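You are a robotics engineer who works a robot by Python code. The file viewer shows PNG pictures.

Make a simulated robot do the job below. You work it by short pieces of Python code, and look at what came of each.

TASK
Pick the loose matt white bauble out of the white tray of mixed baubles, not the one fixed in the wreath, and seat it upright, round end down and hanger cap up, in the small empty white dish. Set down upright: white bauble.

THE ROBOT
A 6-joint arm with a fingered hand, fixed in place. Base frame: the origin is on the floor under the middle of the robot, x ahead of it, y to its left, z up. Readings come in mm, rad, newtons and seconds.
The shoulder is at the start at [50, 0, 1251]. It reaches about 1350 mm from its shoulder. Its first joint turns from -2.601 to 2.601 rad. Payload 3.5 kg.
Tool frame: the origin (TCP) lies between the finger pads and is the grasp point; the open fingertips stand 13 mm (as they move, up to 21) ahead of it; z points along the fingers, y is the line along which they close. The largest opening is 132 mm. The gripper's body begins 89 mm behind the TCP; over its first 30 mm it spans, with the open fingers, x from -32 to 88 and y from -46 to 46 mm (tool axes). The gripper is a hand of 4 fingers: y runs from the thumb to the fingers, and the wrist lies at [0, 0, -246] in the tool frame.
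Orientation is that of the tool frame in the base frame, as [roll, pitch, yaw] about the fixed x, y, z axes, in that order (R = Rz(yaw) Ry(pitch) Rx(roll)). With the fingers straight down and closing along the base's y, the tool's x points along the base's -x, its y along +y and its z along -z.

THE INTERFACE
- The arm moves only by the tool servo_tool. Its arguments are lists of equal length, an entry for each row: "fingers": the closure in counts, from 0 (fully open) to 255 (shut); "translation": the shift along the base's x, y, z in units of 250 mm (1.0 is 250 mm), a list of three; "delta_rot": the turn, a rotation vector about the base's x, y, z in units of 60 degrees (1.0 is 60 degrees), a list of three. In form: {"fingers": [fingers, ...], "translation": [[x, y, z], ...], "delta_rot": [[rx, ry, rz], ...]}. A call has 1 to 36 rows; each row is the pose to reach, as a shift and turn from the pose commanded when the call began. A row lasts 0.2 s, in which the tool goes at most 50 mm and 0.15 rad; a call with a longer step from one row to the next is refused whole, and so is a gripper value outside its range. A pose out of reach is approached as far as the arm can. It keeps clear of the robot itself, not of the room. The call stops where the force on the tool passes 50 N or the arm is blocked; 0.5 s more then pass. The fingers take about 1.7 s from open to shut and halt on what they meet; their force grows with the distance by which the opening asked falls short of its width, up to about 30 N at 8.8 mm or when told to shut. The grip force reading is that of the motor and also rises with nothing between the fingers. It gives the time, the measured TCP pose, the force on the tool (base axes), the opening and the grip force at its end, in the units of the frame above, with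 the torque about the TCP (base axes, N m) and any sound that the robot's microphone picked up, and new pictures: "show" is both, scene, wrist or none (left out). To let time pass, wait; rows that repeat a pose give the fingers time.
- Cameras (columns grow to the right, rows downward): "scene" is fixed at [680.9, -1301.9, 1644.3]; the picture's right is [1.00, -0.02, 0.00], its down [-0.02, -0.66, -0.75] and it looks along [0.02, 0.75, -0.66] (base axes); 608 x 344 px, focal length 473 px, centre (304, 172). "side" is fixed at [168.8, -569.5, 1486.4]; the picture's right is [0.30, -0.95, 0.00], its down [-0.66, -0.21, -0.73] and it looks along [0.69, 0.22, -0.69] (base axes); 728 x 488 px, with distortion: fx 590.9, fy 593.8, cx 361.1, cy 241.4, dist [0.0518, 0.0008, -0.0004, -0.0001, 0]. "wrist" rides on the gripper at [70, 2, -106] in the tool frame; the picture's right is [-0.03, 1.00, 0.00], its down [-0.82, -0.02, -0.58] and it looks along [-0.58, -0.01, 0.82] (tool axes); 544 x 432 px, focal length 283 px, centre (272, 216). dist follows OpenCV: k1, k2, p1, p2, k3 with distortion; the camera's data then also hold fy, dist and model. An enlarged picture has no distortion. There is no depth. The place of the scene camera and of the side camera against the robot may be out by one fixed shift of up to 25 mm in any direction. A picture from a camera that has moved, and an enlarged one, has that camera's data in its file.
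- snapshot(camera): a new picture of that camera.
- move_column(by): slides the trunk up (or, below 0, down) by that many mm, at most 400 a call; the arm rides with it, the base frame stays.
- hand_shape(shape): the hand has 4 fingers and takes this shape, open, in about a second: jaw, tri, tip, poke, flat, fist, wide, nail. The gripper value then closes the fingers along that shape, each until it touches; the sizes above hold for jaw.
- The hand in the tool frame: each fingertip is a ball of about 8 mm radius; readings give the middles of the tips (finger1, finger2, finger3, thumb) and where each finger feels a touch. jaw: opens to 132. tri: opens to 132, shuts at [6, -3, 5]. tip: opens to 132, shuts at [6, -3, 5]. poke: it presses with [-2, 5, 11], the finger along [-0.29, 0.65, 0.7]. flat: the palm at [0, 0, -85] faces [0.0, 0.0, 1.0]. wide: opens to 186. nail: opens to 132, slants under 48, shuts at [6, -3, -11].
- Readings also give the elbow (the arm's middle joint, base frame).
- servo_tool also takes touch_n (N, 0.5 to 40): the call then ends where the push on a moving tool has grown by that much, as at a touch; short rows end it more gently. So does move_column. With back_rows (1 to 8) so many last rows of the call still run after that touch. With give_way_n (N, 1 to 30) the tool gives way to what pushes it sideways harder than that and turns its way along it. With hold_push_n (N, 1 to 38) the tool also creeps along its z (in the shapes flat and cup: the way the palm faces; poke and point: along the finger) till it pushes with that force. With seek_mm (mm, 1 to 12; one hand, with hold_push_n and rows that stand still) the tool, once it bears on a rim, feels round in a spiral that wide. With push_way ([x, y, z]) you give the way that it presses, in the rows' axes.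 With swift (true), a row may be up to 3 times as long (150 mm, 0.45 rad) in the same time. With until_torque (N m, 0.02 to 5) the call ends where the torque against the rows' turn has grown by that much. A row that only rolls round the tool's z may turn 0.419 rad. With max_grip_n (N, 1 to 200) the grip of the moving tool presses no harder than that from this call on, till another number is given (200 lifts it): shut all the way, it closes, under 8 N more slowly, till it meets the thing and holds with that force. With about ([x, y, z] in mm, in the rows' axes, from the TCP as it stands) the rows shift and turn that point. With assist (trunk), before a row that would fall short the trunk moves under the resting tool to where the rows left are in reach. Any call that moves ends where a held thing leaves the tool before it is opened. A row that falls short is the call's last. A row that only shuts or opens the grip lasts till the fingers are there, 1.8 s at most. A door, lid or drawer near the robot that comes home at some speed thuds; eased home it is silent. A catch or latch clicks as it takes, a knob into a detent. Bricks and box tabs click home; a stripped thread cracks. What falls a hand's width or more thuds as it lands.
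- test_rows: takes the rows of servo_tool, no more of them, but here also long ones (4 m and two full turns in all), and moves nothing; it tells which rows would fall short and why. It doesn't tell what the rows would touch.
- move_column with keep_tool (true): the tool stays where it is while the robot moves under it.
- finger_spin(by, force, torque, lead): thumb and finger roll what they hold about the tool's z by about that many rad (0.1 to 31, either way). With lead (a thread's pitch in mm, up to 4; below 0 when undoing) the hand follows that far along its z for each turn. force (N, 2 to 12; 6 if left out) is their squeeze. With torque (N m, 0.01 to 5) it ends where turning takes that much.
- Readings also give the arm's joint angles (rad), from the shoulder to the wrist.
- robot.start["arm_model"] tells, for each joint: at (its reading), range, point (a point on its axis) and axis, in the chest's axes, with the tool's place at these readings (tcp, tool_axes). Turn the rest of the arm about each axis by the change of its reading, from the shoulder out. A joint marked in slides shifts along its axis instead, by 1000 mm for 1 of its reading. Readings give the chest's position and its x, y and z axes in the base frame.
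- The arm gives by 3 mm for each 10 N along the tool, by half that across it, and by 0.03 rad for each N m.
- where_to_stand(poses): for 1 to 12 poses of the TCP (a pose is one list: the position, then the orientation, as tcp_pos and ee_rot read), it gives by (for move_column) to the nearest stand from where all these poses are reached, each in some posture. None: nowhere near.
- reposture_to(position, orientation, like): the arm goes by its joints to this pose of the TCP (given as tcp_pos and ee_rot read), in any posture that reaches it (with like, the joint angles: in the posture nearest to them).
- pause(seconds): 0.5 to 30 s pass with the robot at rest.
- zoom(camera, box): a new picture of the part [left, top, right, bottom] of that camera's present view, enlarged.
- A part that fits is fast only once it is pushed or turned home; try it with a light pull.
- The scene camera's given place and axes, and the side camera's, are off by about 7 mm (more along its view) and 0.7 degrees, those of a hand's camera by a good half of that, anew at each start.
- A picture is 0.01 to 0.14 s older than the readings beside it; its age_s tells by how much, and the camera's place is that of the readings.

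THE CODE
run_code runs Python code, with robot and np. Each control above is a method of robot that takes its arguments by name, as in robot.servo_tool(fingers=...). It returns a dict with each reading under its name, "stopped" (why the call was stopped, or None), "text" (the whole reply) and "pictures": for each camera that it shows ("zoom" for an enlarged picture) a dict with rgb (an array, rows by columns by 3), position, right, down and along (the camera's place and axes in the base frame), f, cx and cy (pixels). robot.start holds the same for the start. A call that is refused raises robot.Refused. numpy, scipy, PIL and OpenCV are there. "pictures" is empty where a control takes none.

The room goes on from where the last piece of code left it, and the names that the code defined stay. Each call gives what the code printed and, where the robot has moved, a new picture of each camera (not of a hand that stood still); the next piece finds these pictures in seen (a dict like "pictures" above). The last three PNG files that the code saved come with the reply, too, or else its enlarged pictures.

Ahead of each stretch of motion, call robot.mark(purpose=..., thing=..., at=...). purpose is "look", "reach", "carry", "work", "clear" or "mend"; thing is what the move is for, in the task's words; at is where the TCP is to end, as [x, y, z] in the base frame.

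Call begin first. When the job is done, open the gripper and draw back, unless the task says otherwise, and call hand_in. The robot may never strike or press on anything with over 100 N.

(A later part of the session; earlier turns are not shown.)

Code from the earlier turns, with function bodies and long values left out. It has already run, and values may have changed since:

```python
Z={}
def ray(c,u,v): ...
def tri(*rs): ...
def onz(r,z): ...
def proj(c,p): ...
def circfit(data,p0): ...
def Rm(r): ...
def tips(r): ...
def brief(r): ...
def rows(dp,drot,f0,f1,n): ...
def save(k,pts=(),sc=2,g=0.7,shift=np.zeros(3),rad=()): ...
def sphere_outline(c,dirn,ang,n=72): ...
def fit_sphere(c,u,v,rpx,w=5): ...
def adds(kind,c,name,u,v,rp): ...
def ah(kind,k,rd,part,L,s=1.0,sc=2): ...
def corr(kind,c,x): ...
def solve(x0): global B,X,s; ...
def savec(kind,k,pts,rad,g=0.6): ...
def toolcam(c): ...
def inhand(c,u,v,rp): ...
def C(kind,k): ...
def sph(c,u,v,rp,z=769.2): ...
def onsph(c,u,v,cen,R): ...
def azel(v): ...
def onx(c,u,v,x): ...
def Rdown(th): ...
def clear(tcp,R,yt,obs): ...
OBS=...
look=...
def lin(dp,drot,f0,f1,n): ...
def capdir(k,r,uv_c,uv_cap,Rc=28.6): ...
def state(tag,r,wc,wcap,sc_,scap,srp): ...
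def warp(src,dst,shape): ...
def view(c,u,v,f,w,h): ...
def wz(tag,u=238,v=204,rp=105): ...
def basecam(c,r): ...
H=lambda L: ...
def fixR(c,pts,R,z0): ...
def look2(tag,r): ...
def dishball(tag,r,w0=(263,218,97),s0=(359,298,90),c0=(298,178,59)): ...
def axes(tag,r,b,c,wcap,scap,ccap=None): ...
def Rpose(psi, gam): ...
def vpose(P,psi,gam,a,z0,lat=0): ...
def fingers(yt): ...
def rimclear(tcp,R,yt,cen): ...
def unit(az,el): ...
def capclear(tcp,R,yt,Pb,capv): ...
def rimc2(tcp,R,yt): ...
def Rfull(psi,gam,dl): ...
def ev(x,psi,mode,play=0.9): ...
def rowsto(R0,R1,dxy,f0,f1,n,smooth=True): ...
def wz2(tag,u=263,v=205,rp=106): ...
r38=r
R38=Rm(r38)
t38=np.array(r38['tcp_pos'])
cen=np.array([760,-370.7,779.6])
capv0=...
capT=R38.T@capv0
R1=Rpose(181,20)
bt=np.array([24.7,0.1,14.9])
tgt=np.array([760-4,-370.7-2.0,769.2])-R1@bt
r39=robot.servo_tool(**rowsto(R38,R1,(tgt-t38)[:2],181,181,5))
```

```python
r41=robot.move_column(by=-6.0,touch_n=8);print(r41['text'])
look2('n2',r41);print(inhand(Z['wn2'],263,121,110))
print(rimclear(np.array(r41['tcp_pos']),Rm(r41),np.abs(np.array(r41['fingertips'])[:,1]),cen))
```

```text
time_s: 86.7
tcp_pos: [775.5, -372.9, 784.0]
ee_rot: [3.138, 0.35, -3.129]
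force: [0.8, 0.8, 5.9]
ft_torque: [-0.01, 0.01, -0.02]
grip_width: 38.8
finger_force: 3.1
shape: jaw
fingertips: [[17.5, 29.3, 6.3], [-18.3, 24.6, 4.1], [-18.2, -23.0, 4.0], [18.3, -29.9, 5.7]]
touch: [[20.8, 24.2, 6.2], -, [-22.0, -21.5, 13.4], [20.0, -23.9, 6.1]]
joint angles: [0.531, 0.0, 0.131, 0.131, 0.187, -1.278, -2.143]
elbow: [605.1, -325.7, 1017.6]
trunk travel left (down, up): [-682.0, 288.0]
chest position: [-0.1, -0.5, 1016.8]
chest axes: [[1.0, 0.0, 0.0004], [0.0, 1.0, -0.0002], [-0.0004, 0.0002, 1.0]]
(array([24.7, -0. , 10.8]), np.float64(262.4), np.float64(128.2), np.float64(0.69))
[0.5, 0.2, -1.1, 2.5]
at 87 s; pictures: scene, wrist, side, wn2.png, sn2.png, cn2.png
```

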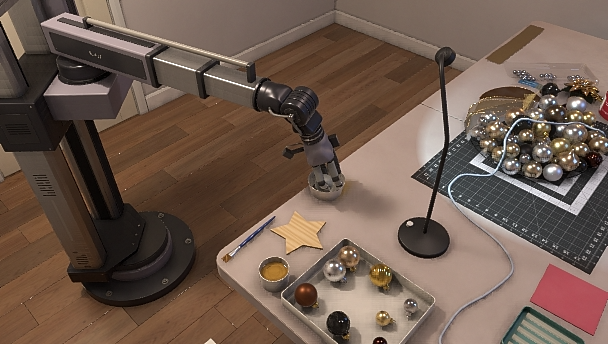

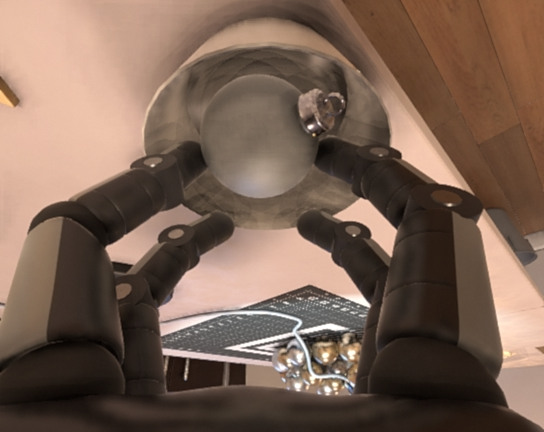

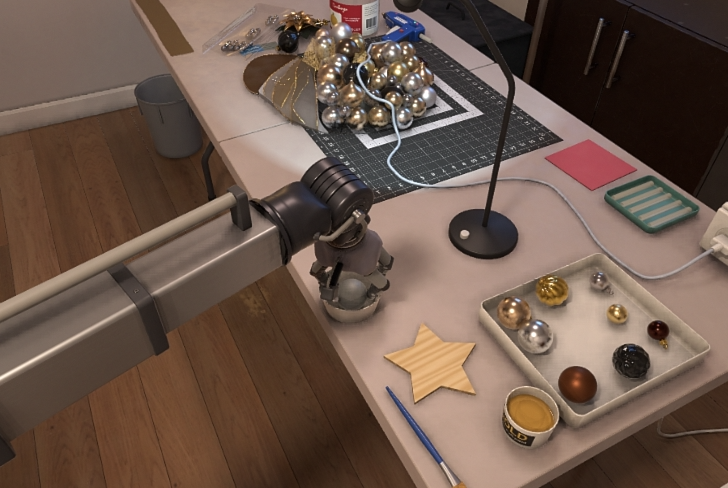

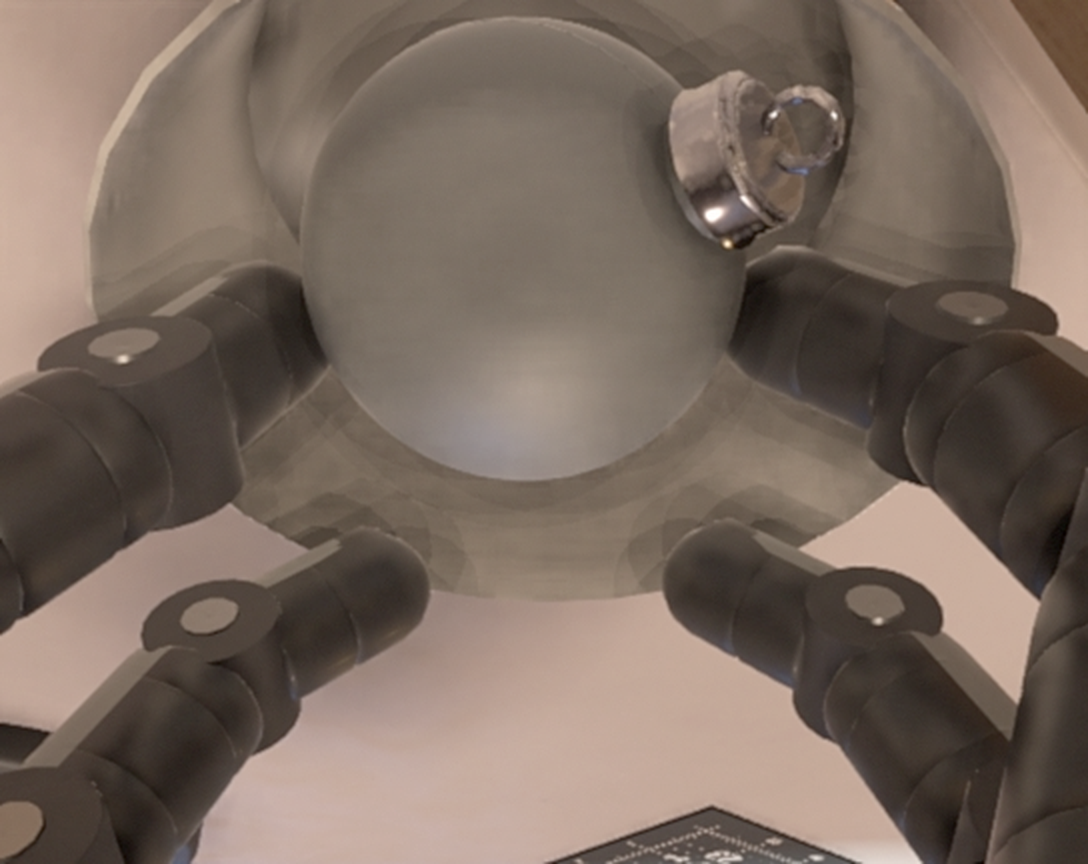

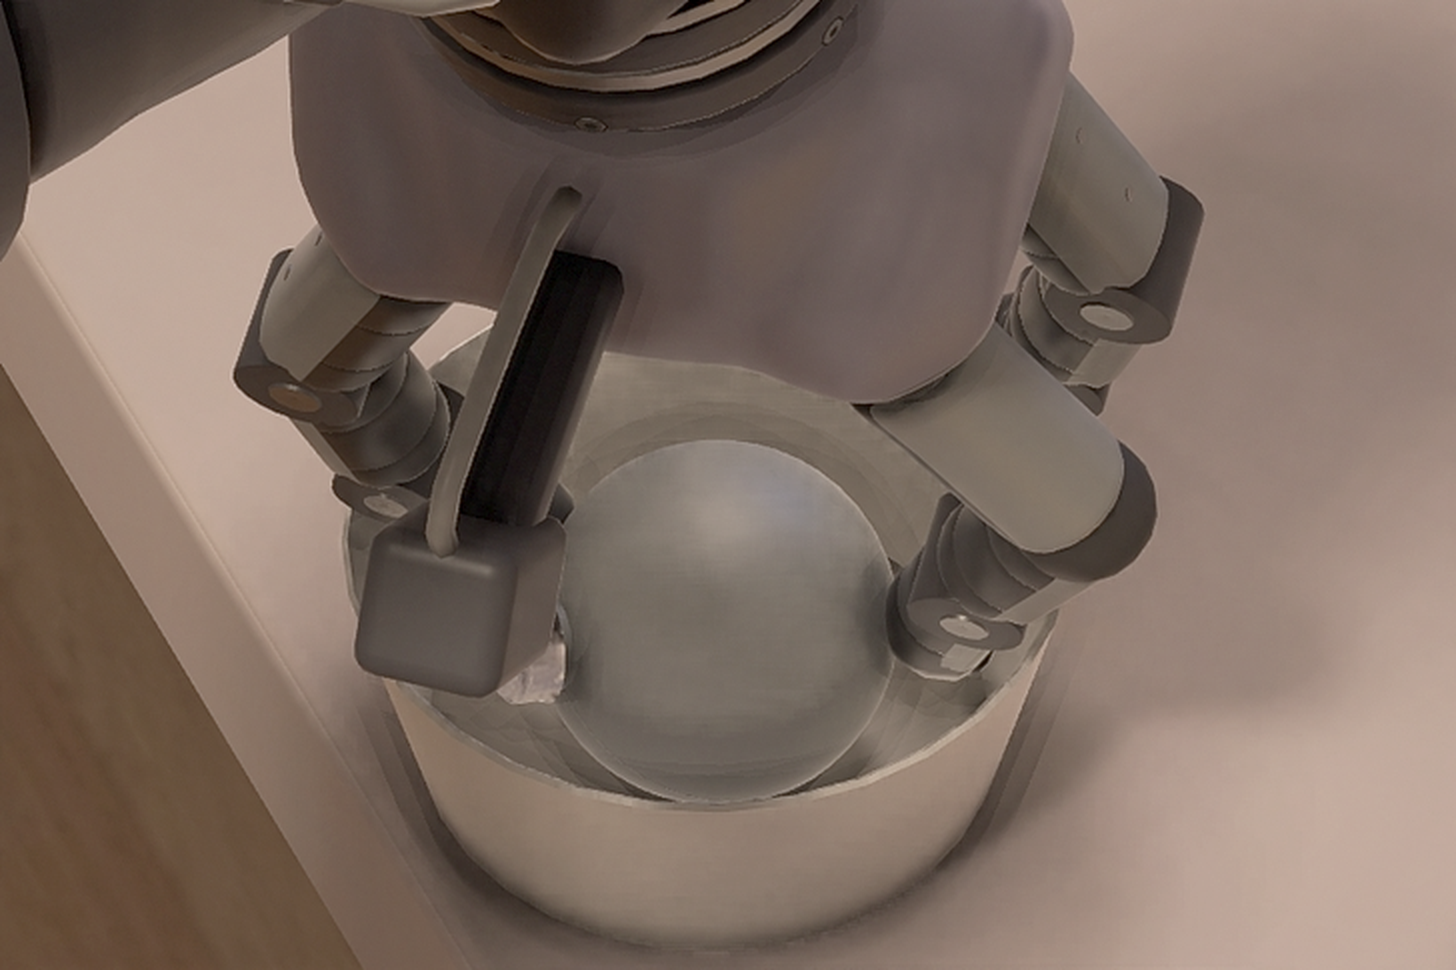

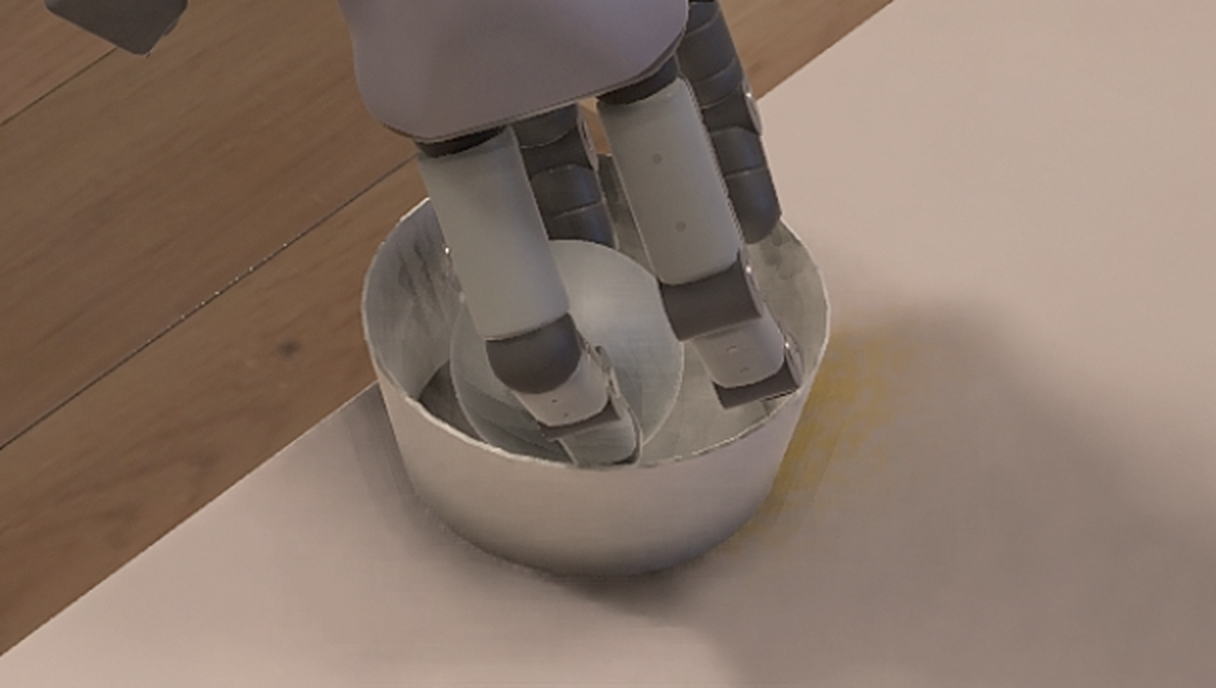

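```python
for u,v,rp in ((262,124,114),(262,125,112),(262,126,116)):
    print(inhand(Z['wn2'],u,v,rp))
print(wz2('n2b',262,205,112))
print(OBS if not callable(OBS) else '')
Z['ov']=robot.zoom(camera='side',box=[300,170,560,380])['pictures']['zoom'];save('ov')
Z['ovc']=robot.zoom(camera='scene',box=[260,140,470,300])['pictures']['zoom'];save('ovc')
```

```text
(array([24.9,  0.1,  8.6]), np.float64(262.8), np.float64(130.6), np.float64(0.23))
(array([24.9,  0.1,  8.6]), np.float64(262.7), np.float64(130.6), np.float64(0.24))
(array([27.1,  0.2,  5.2]), np.float64(262.2), np.float64(126.5), np.float64(0.89))
n2b (array([24.9,  0.1,  8.6]), np.float64(262.7), np.float64(205.7), np.float64(0.24))
[24.9  0.1  8.6]
{'white': (array([ 806.6, -684.3,  769.2]), 24.9), 'silver': (array([ 759.3, -656.5,  769.2]), 24.9), 'gold': (array([ 859.3, -672.8,  769.2]), 24.9), 'rose': (array([ 794.3, -621.2,  769.2]), 24.9), 'black': (array([ 756.7, -788.4,  769.2]), 25.5), 'sgold': (array([ 849.77768201, -773.12368432,  759.336775  ]), 15), 'brown': (array([ 693.76642605, -718.97938466,  769.03168479]), 25)}
at 87 s; pictures: ov.png, ovc.png
```

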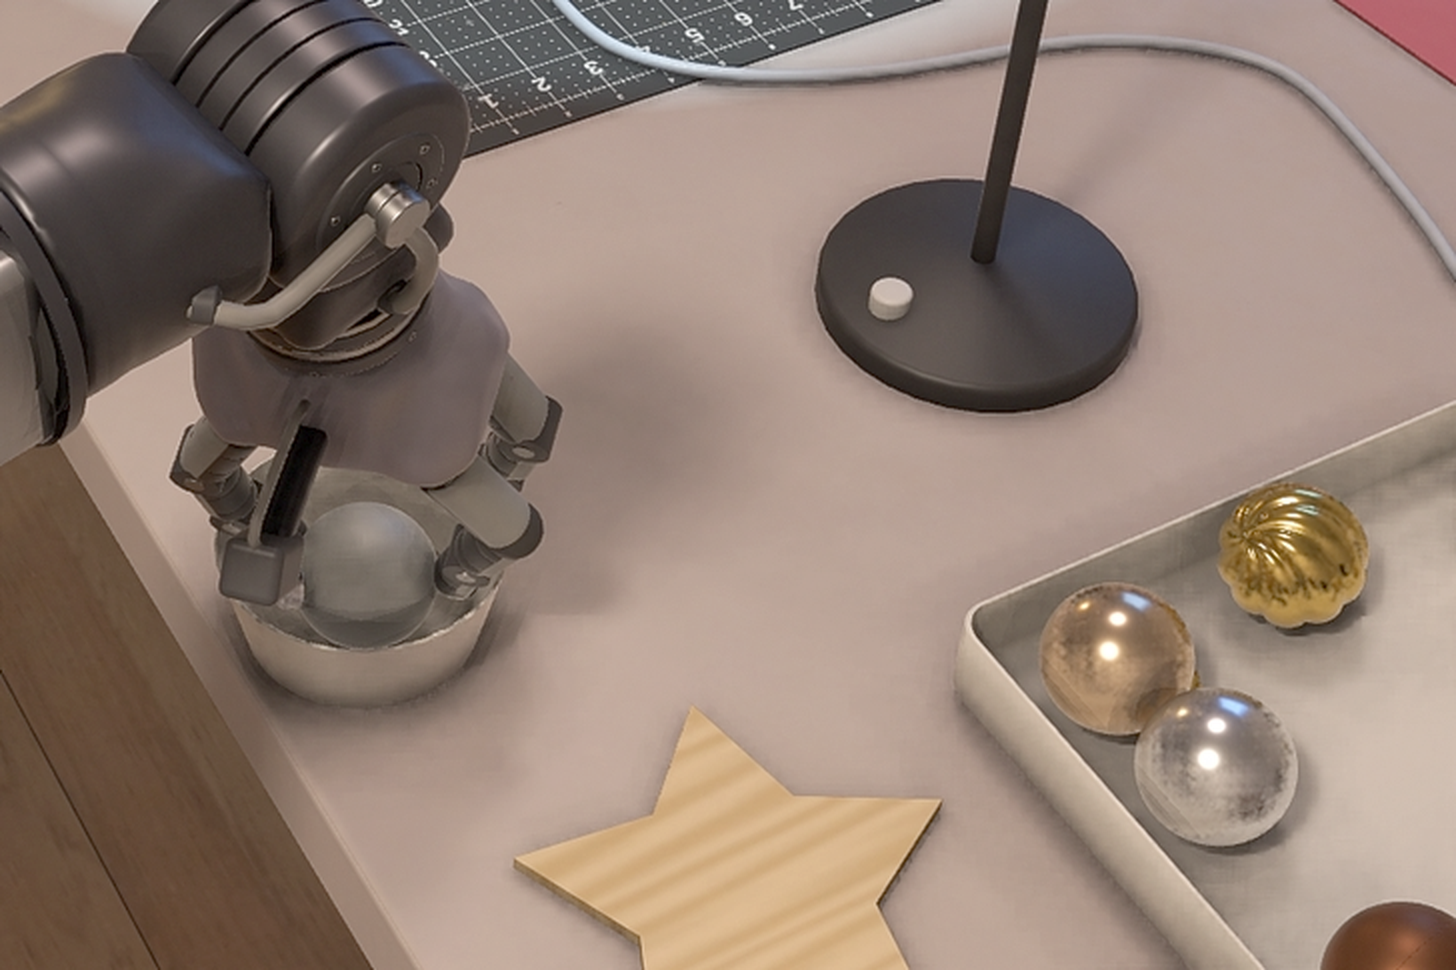

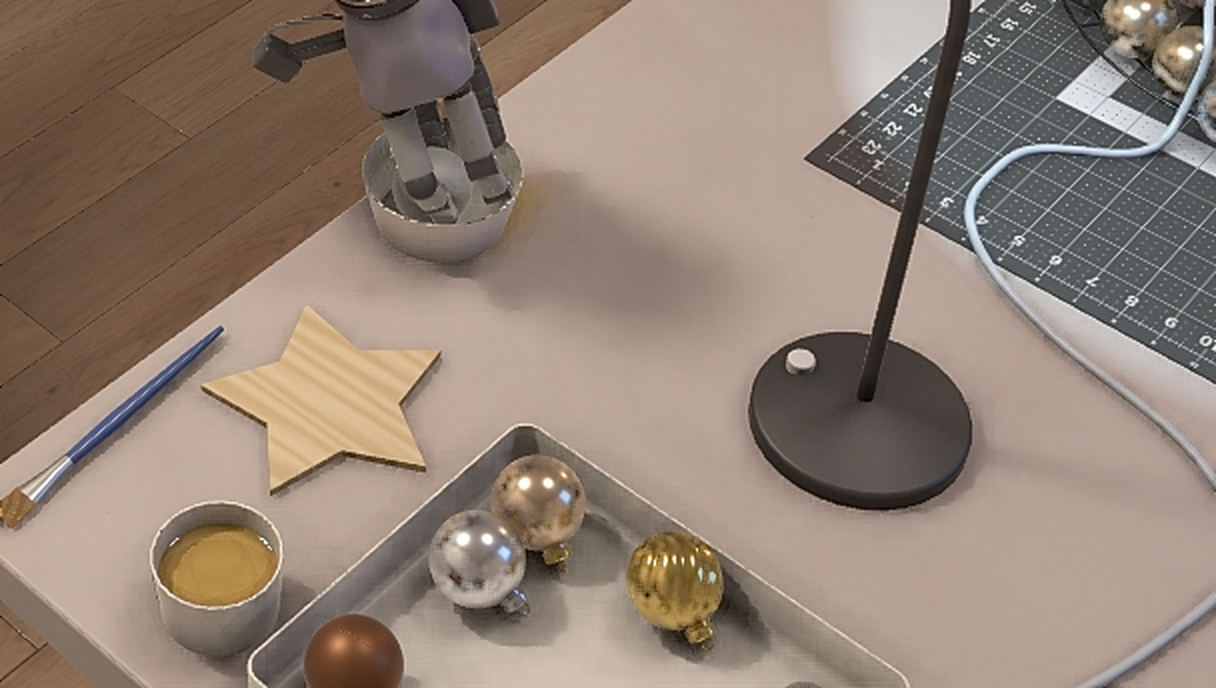

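```python
R2=Rpose(136,6);bt=np.array([25.3,0.1,9.5]);tgt=np.array([852,-442,766.])-R2@bt
robot.mark(purpose='mend',thing='loose matt white bauble',at=[float(x) for x in tgt])
r42=robot.move_column(by=49,touch_n=12);print(r42['stopped'],r42['tcp_pos'],r42['finger_force'],r42['fingertips'],r42['touch'])
b42=wz2('n3',262,203,112);off=np.hypot(b42[0]-18.5,b42[2]-5.2);print('off',off)
if r42['stopped'] is None and off<10:
    r43=robot.servo_tool(**rowsto(Rm(r42),R2,(tgt-np.array(r42['tcp_pos']))[:2],181,181,9))
    print(r43['stopped'],r43['tcp_pos'],r43['ee_rot'],r43['finger_force'],r43['fingertips'],r43['touch'])
    if r43['stopped'] is None:
        r44=robot.move_column(by=float(tgt[2]-r43['tcp_pos'][2]-3),touch_n=2);print(r44['text'])
        look('n4',r44,sbox=[360,225,470,320],cbox=[325,170,405,235],wbox=[120,30,410,260]);print(inhand(Z['wn4'],262,202,111))
```

```text
None [774.9, -373.1, 833.8] 2.8 [[17.5, 29.3, 6.3], [-17.8, 19.1, 3.5], [-18.8, -19.9, 3.7], [18.3, -29.9, 5.7]] [[19.5, 24.4, 5.8], None, None, [19.7, -24.3, 6.5]]
n3 (array([25.5,  0.1,  9.4]), np.float64(262.8), np.float64(201.6), np.float64(0.23))
off 8.16333265278342
None [869.1, -459.4, 821.6] [-3.135, 0.1, 2.377] 1.7 [[18.4, 29.6, 6.4], [-17.8, 19.1, 3.5], [-18.8, -19.9, 3.7], [18.3, -29.9, 5.7]] [[20.7, 23.5, 7.9], None, None, [20.1, -23.3, 5.7]]
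time_s: 96.3
tcp_pos: [869.4, -459.8, 777.9]
ee_rot: [-3.137, 0.1, 2.378]
force: [0.1, 0.4, 0.7]
ft_torque: [-0.01, 0.02, 0.0]
grip_width: 40.5
finger_force: 1.7
shape: jaw
fingertips: [[17.7, 30.6, 6.1], [-18.5, 24.1, 3.8], [-17.8, -24.6, 3.7], [18.8, -30.5, 5.4]]
touch: [[18.7, 24.3, 6.2], -, -, [19.6, -23.7, 5.9]]
joint angles: [0.503, 0.0, 0.218, 0.218, -0.031, -1.473, -1.309]
elbow: [767.6, -392.2, 1022.2]
trunk travel left (down, up): [-687.0, 283.0]
chest position: [0.7, -1.0, 1021.3]
chest axes: [[1.0, 0.0, 0.0001], [0.0, 1.0, -0.0001], [-0.0001, 0.0001, 1.0]]
stopped: the force on the tool changed by as much as was asked; the commanded pose is now the measured one
(array([26.4,  0.2,  9.6]), np.float64(262.8), np.float64(197.7), np.float64(0.24))
at 96 s; pictures: scene, wrist, side, wn4.png, sn4.png, cn4.png
```

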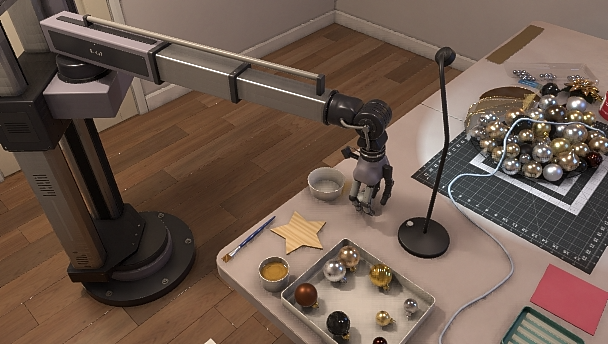

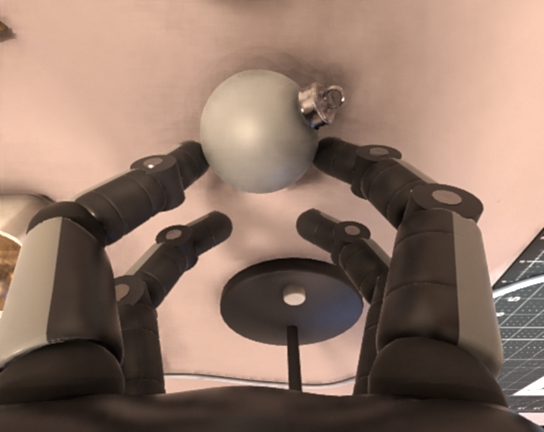

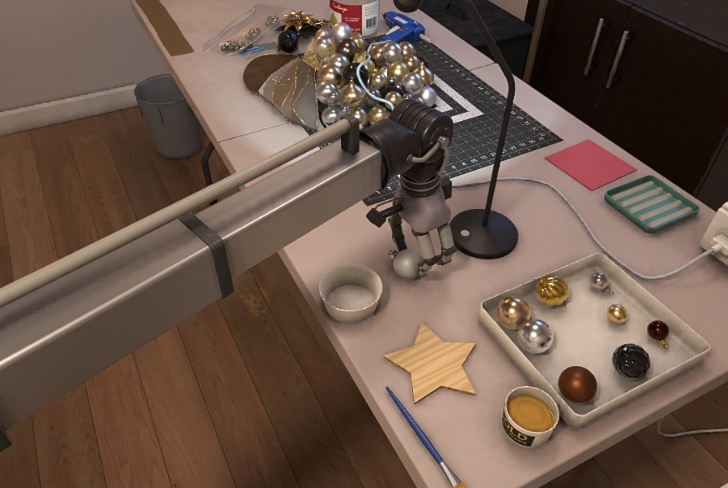

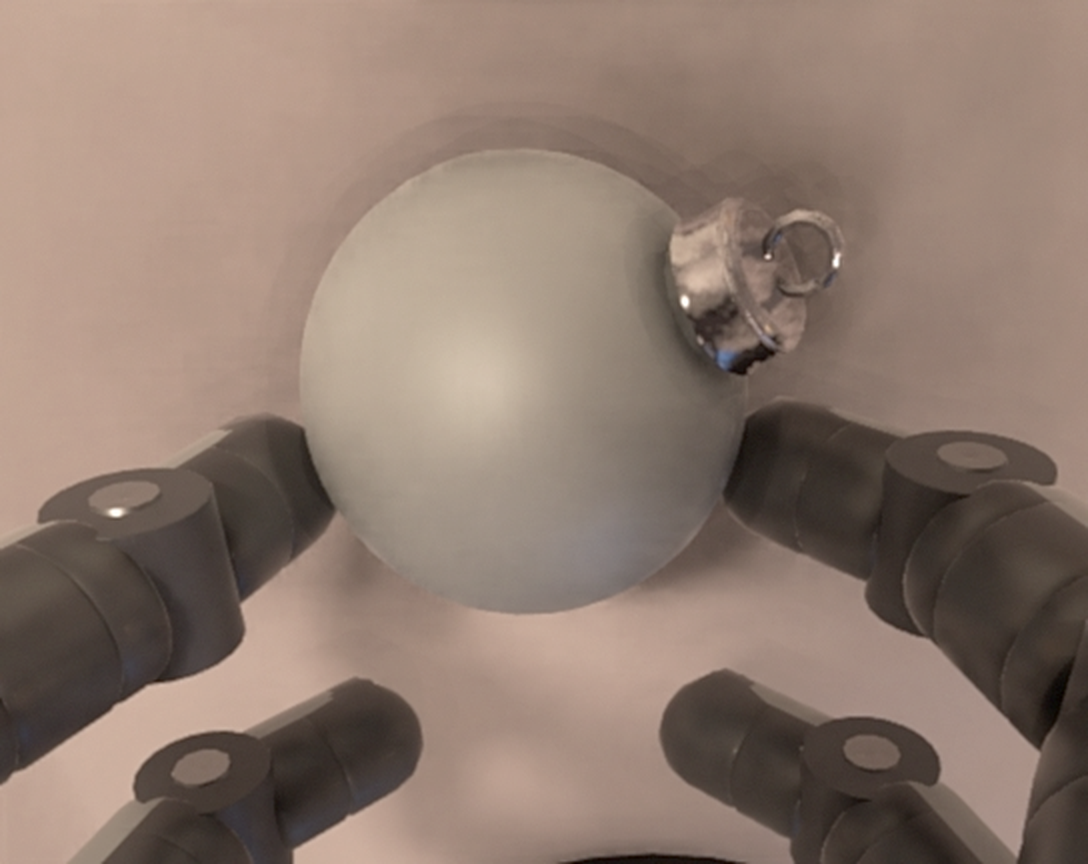

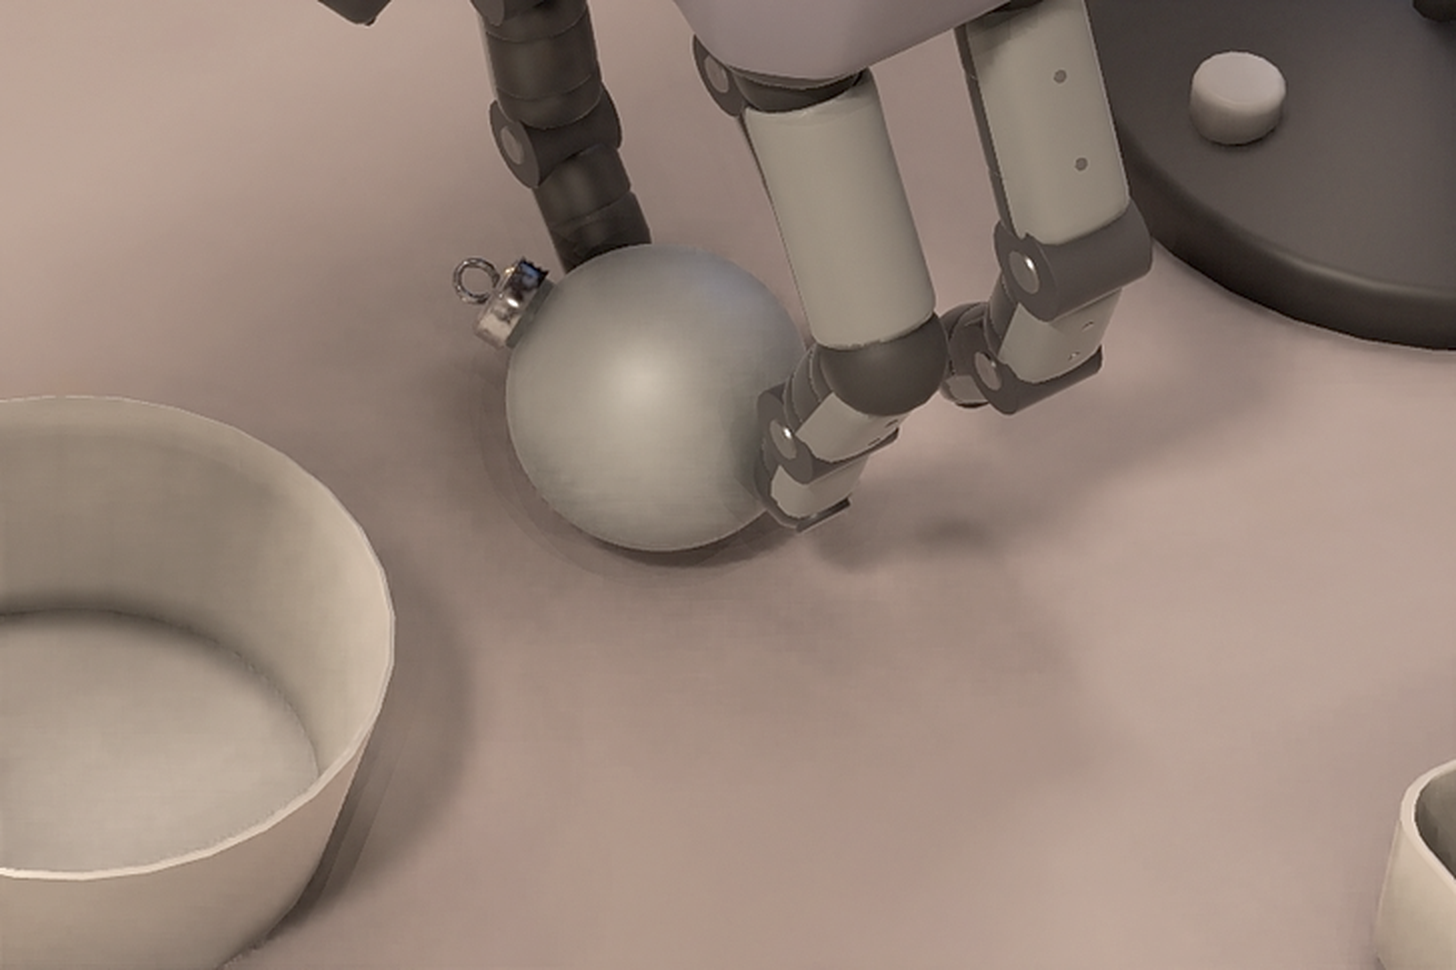

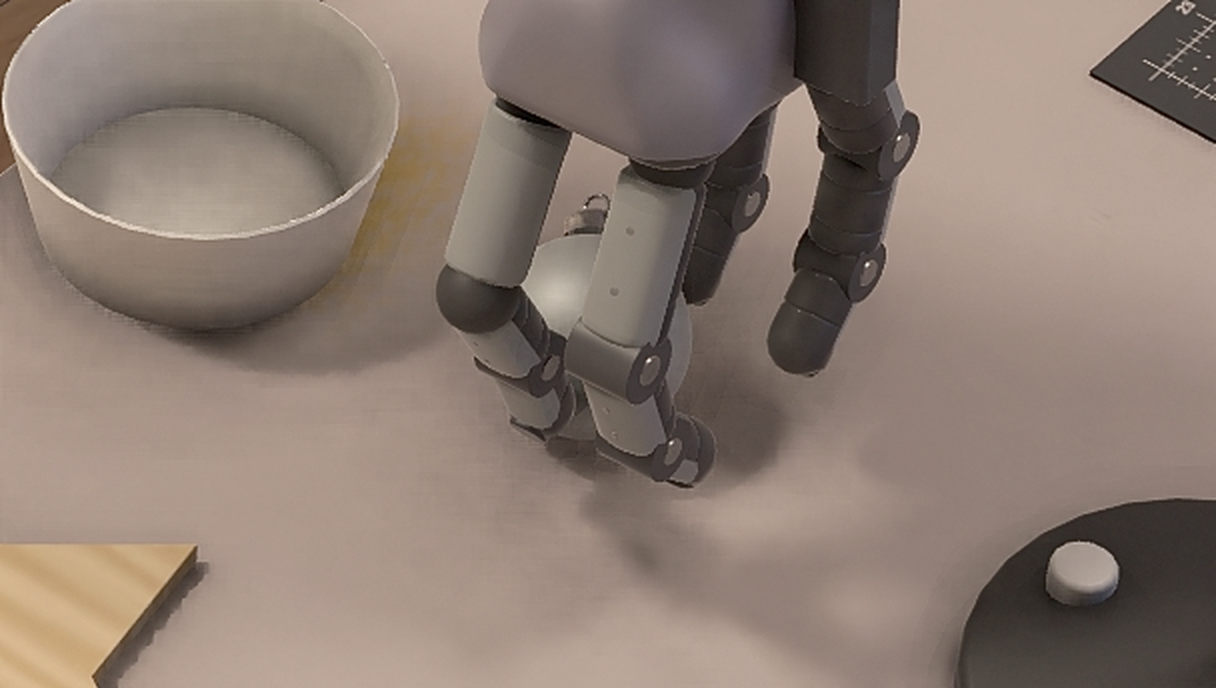

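```python
R44=Rm(r44);t44=np.array(r44['tcp_pos']);c44=np.array([26.4,.2,9.6]);B=t44+R44@c44;print(B)
vw=R44@onsph(toolcam(Z['wn4']),772/2,290/2,c44,32.0)[0];print(vw,azel(vw))
sc=C('side','sn4');p,i=sph(sc,660/2,397/2,77,z=B[2]);print(p,i)
for v in onsph(sc,497/2,297/2,p,32.0): print(v,azel(v))
for k,(u,v) in {'dishrim':(100,620)}.items(): pass
cc=C('scene','cn4')
pts=np.array([onz(ray(cc,u/2,v/2),779.6) for u,v in [(5,100),(20,160),(90,215),(200,237),(310,220),(375,168),(398,105),(380,45),(25,45)]])
print(circfit(pts[:,:2]))
```

```text
[ 851.22524559 -442.18523752  765.71154461]
[0.16772524 0.89722904 0.40869094] (np.float64(79.4), np.float64(24.1))
[ 848.86839761 -442.37342467  765.71154461] (np.float64(329.8), np.float64(198.6), np.float64(0.27), np.float64(24.9))
[-0.054  0.863  0.503] (np.float64(93.6), np.float64(30.2))
[0.299 0.943 0.147] (np.float64(72.4), np.float64(8.5))
Traceback (most recent call last):
  File "code69", line 8, in <module>
    print(circfit(pts[:,:2]))
          ~~~~~~~^^^^^^^^^^^
TypeError: circfit() missing 1 required positional argument: 'p0'
at 96 s; pictures: none, as the robot has not moved
```

```python
R3=Rpose(170,0);tg=np.array([855.5,-417.6]);d=tg-t44[:2]
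a=rowsto(R44,R3,d,181,181,9)
a['fingers']=[165,135,105,80,65,62,62,62,62]
robot.mark(purpose='mend',thing='loose matt white bauble',at=[855.5,-417.6,776.7])
r45=robot.servo_tool(**a);print(r45['text'])
look('n5',r45,sbox=[360,215,470,310],cbox=[325,165,405,230],wbox=[140,90,420,310])
```

```text
time_s: 98.6
tcp_pos: [854.7, -416.3, 775.1]
ee_rot: [-3.14, 0.0, 2.969]
force: [1.1, -0.2, 0.4]
ft_torque: [-0.02, -0.03, 0.04]
grip_width: 99.9
finger_force: 0.1
shape: jaw
fingertips: [[18.4, 58.2, 4.8], [-18.0, 58.0, 6.3], [-18.0, -57.9, 5.6], [17.3, -58.1, 5.5]]
joint angles: [0.478, 0.0, 0.213, 0.213, -0.002, -1.569, -1.876]
elbow: [765.4, -371.3, 1021.1]
joints allow a turn about the tool's z of: [4.887, -1.047]
trunk travel left (down, up): [-687.0, 283.0]
chest position: [0.8, -1.0, 1021.3]
chest axes: [[1.0, 0.0, 0.0], [0.0, 1.0, -0.0001], [0.0, 0.0001, 1.0]]
at 99 s; pictures: scene, wrist, side, wn5.png, sn5.png, cn5.png
```

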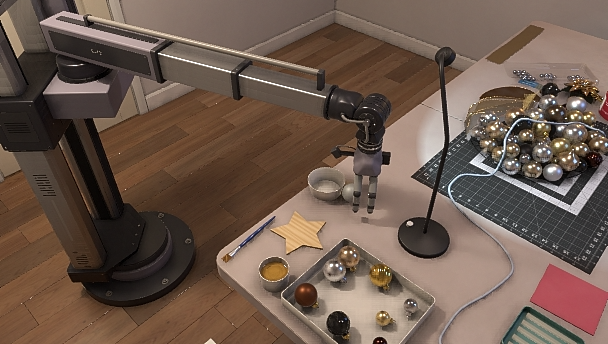

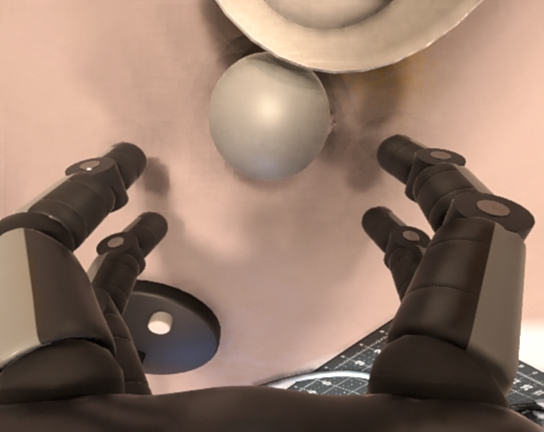

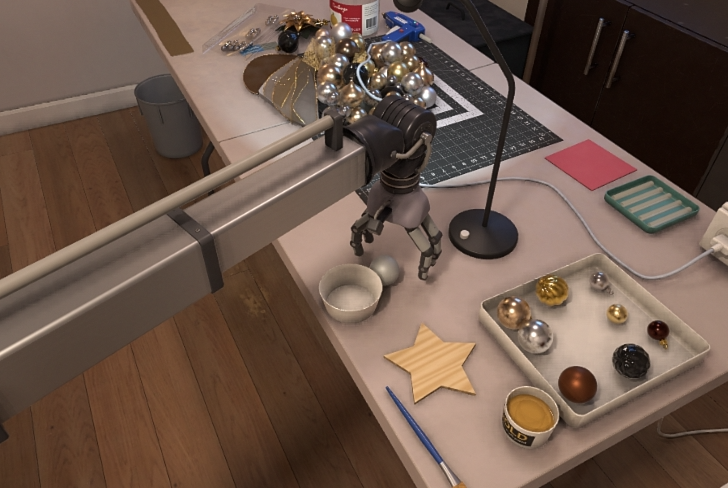

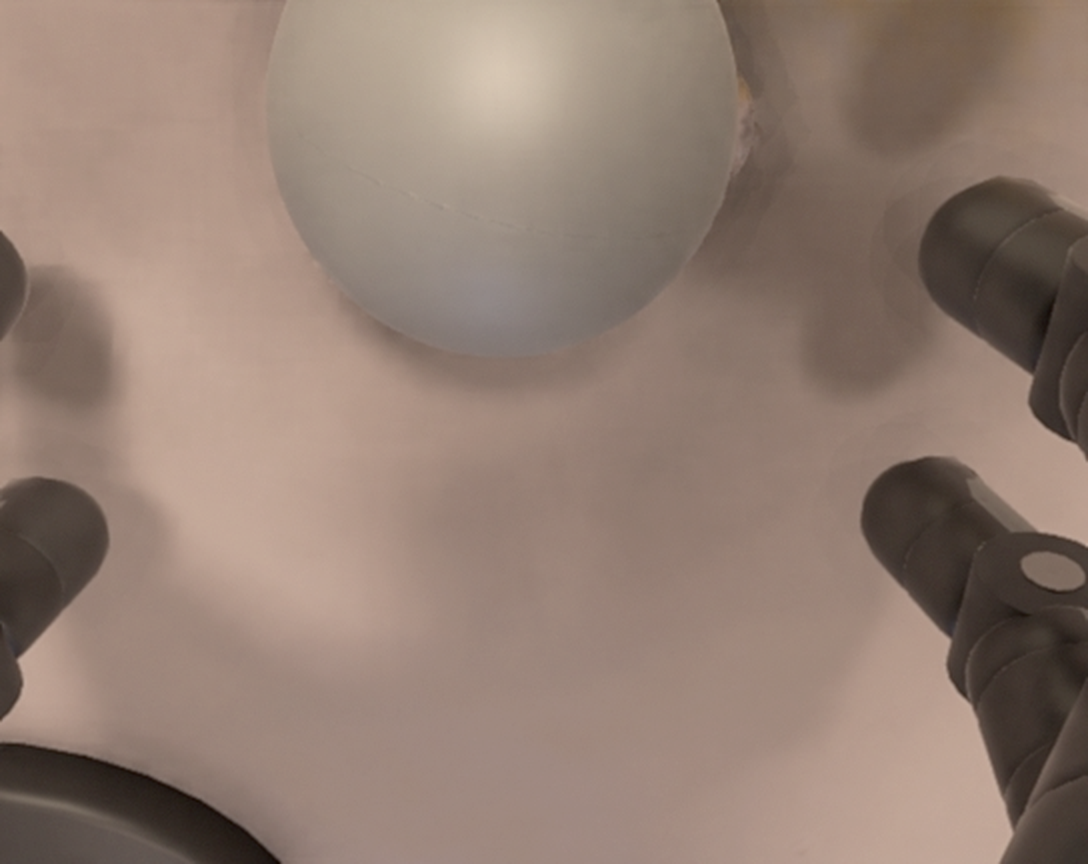

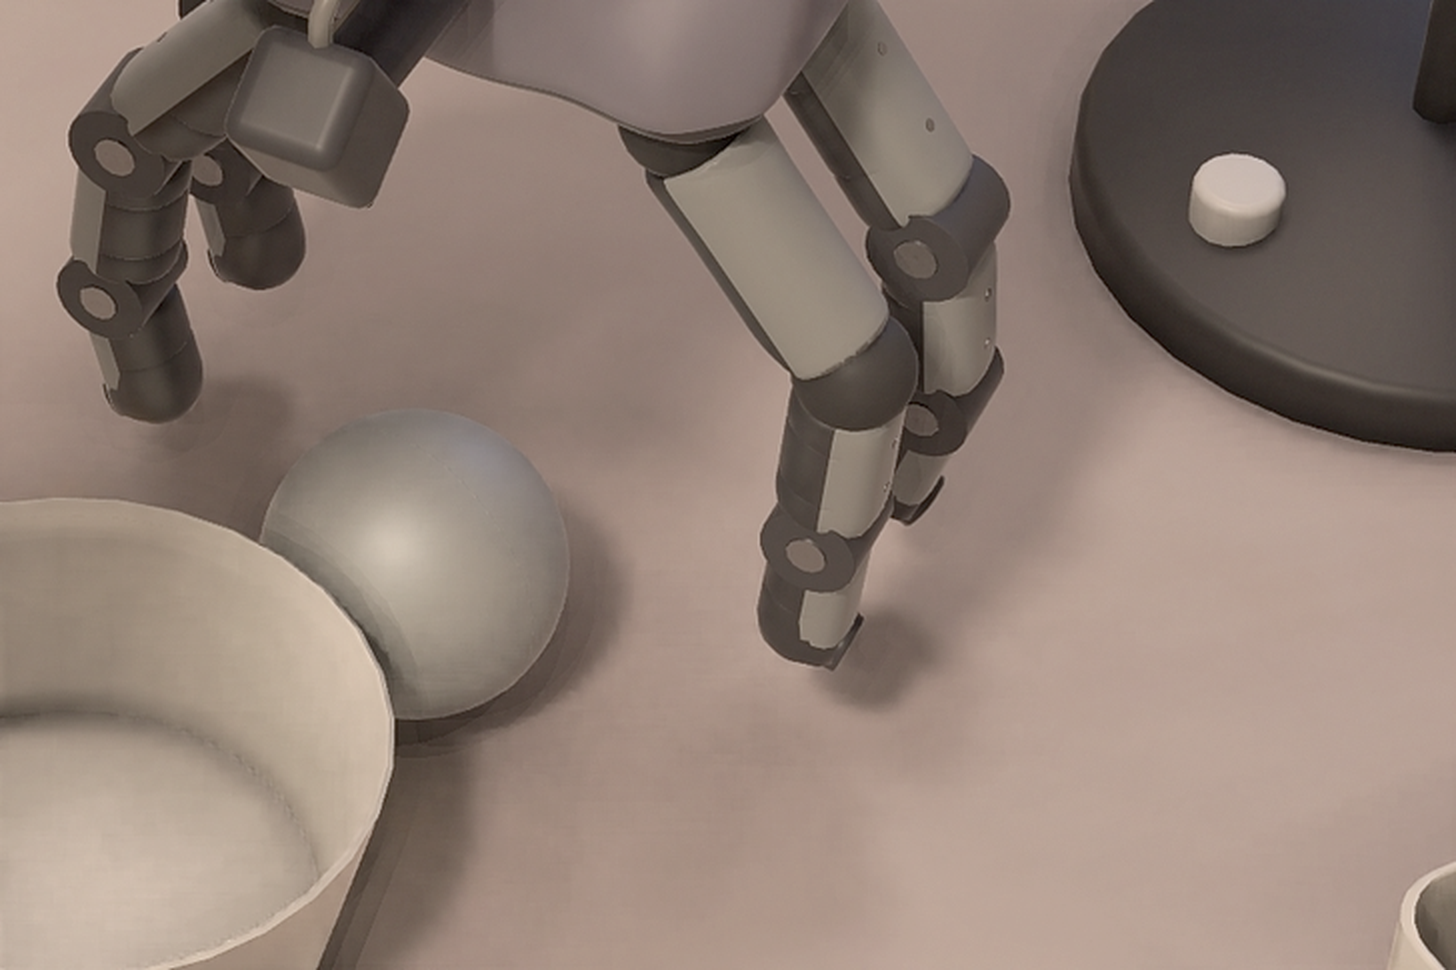

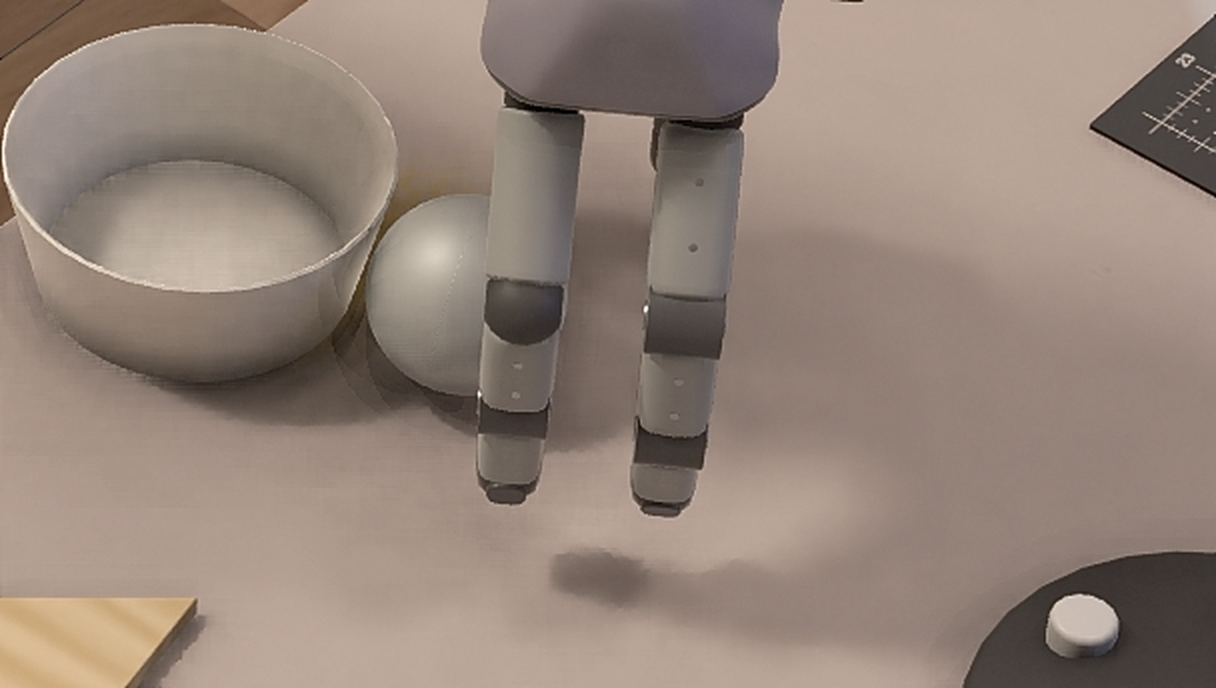

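```python
Z['wn6']=robot.zoom(camera='wrist',box=[195,35,395,195])['pictures']['zoom'];save('wn6',g=0.6)
Z['sn6']=robot.zoom(camera='side',box=[310,240,420,330])['pictures']['zoom'];save('sn6')
Z['cn6']=robot.zoom(camera='scene',box=[295,155,385,215])['pictures']['zoom'];save('cn6')
```

```text
at 99 s; pictures: wn6.png, sn6.png, cn6.png
```

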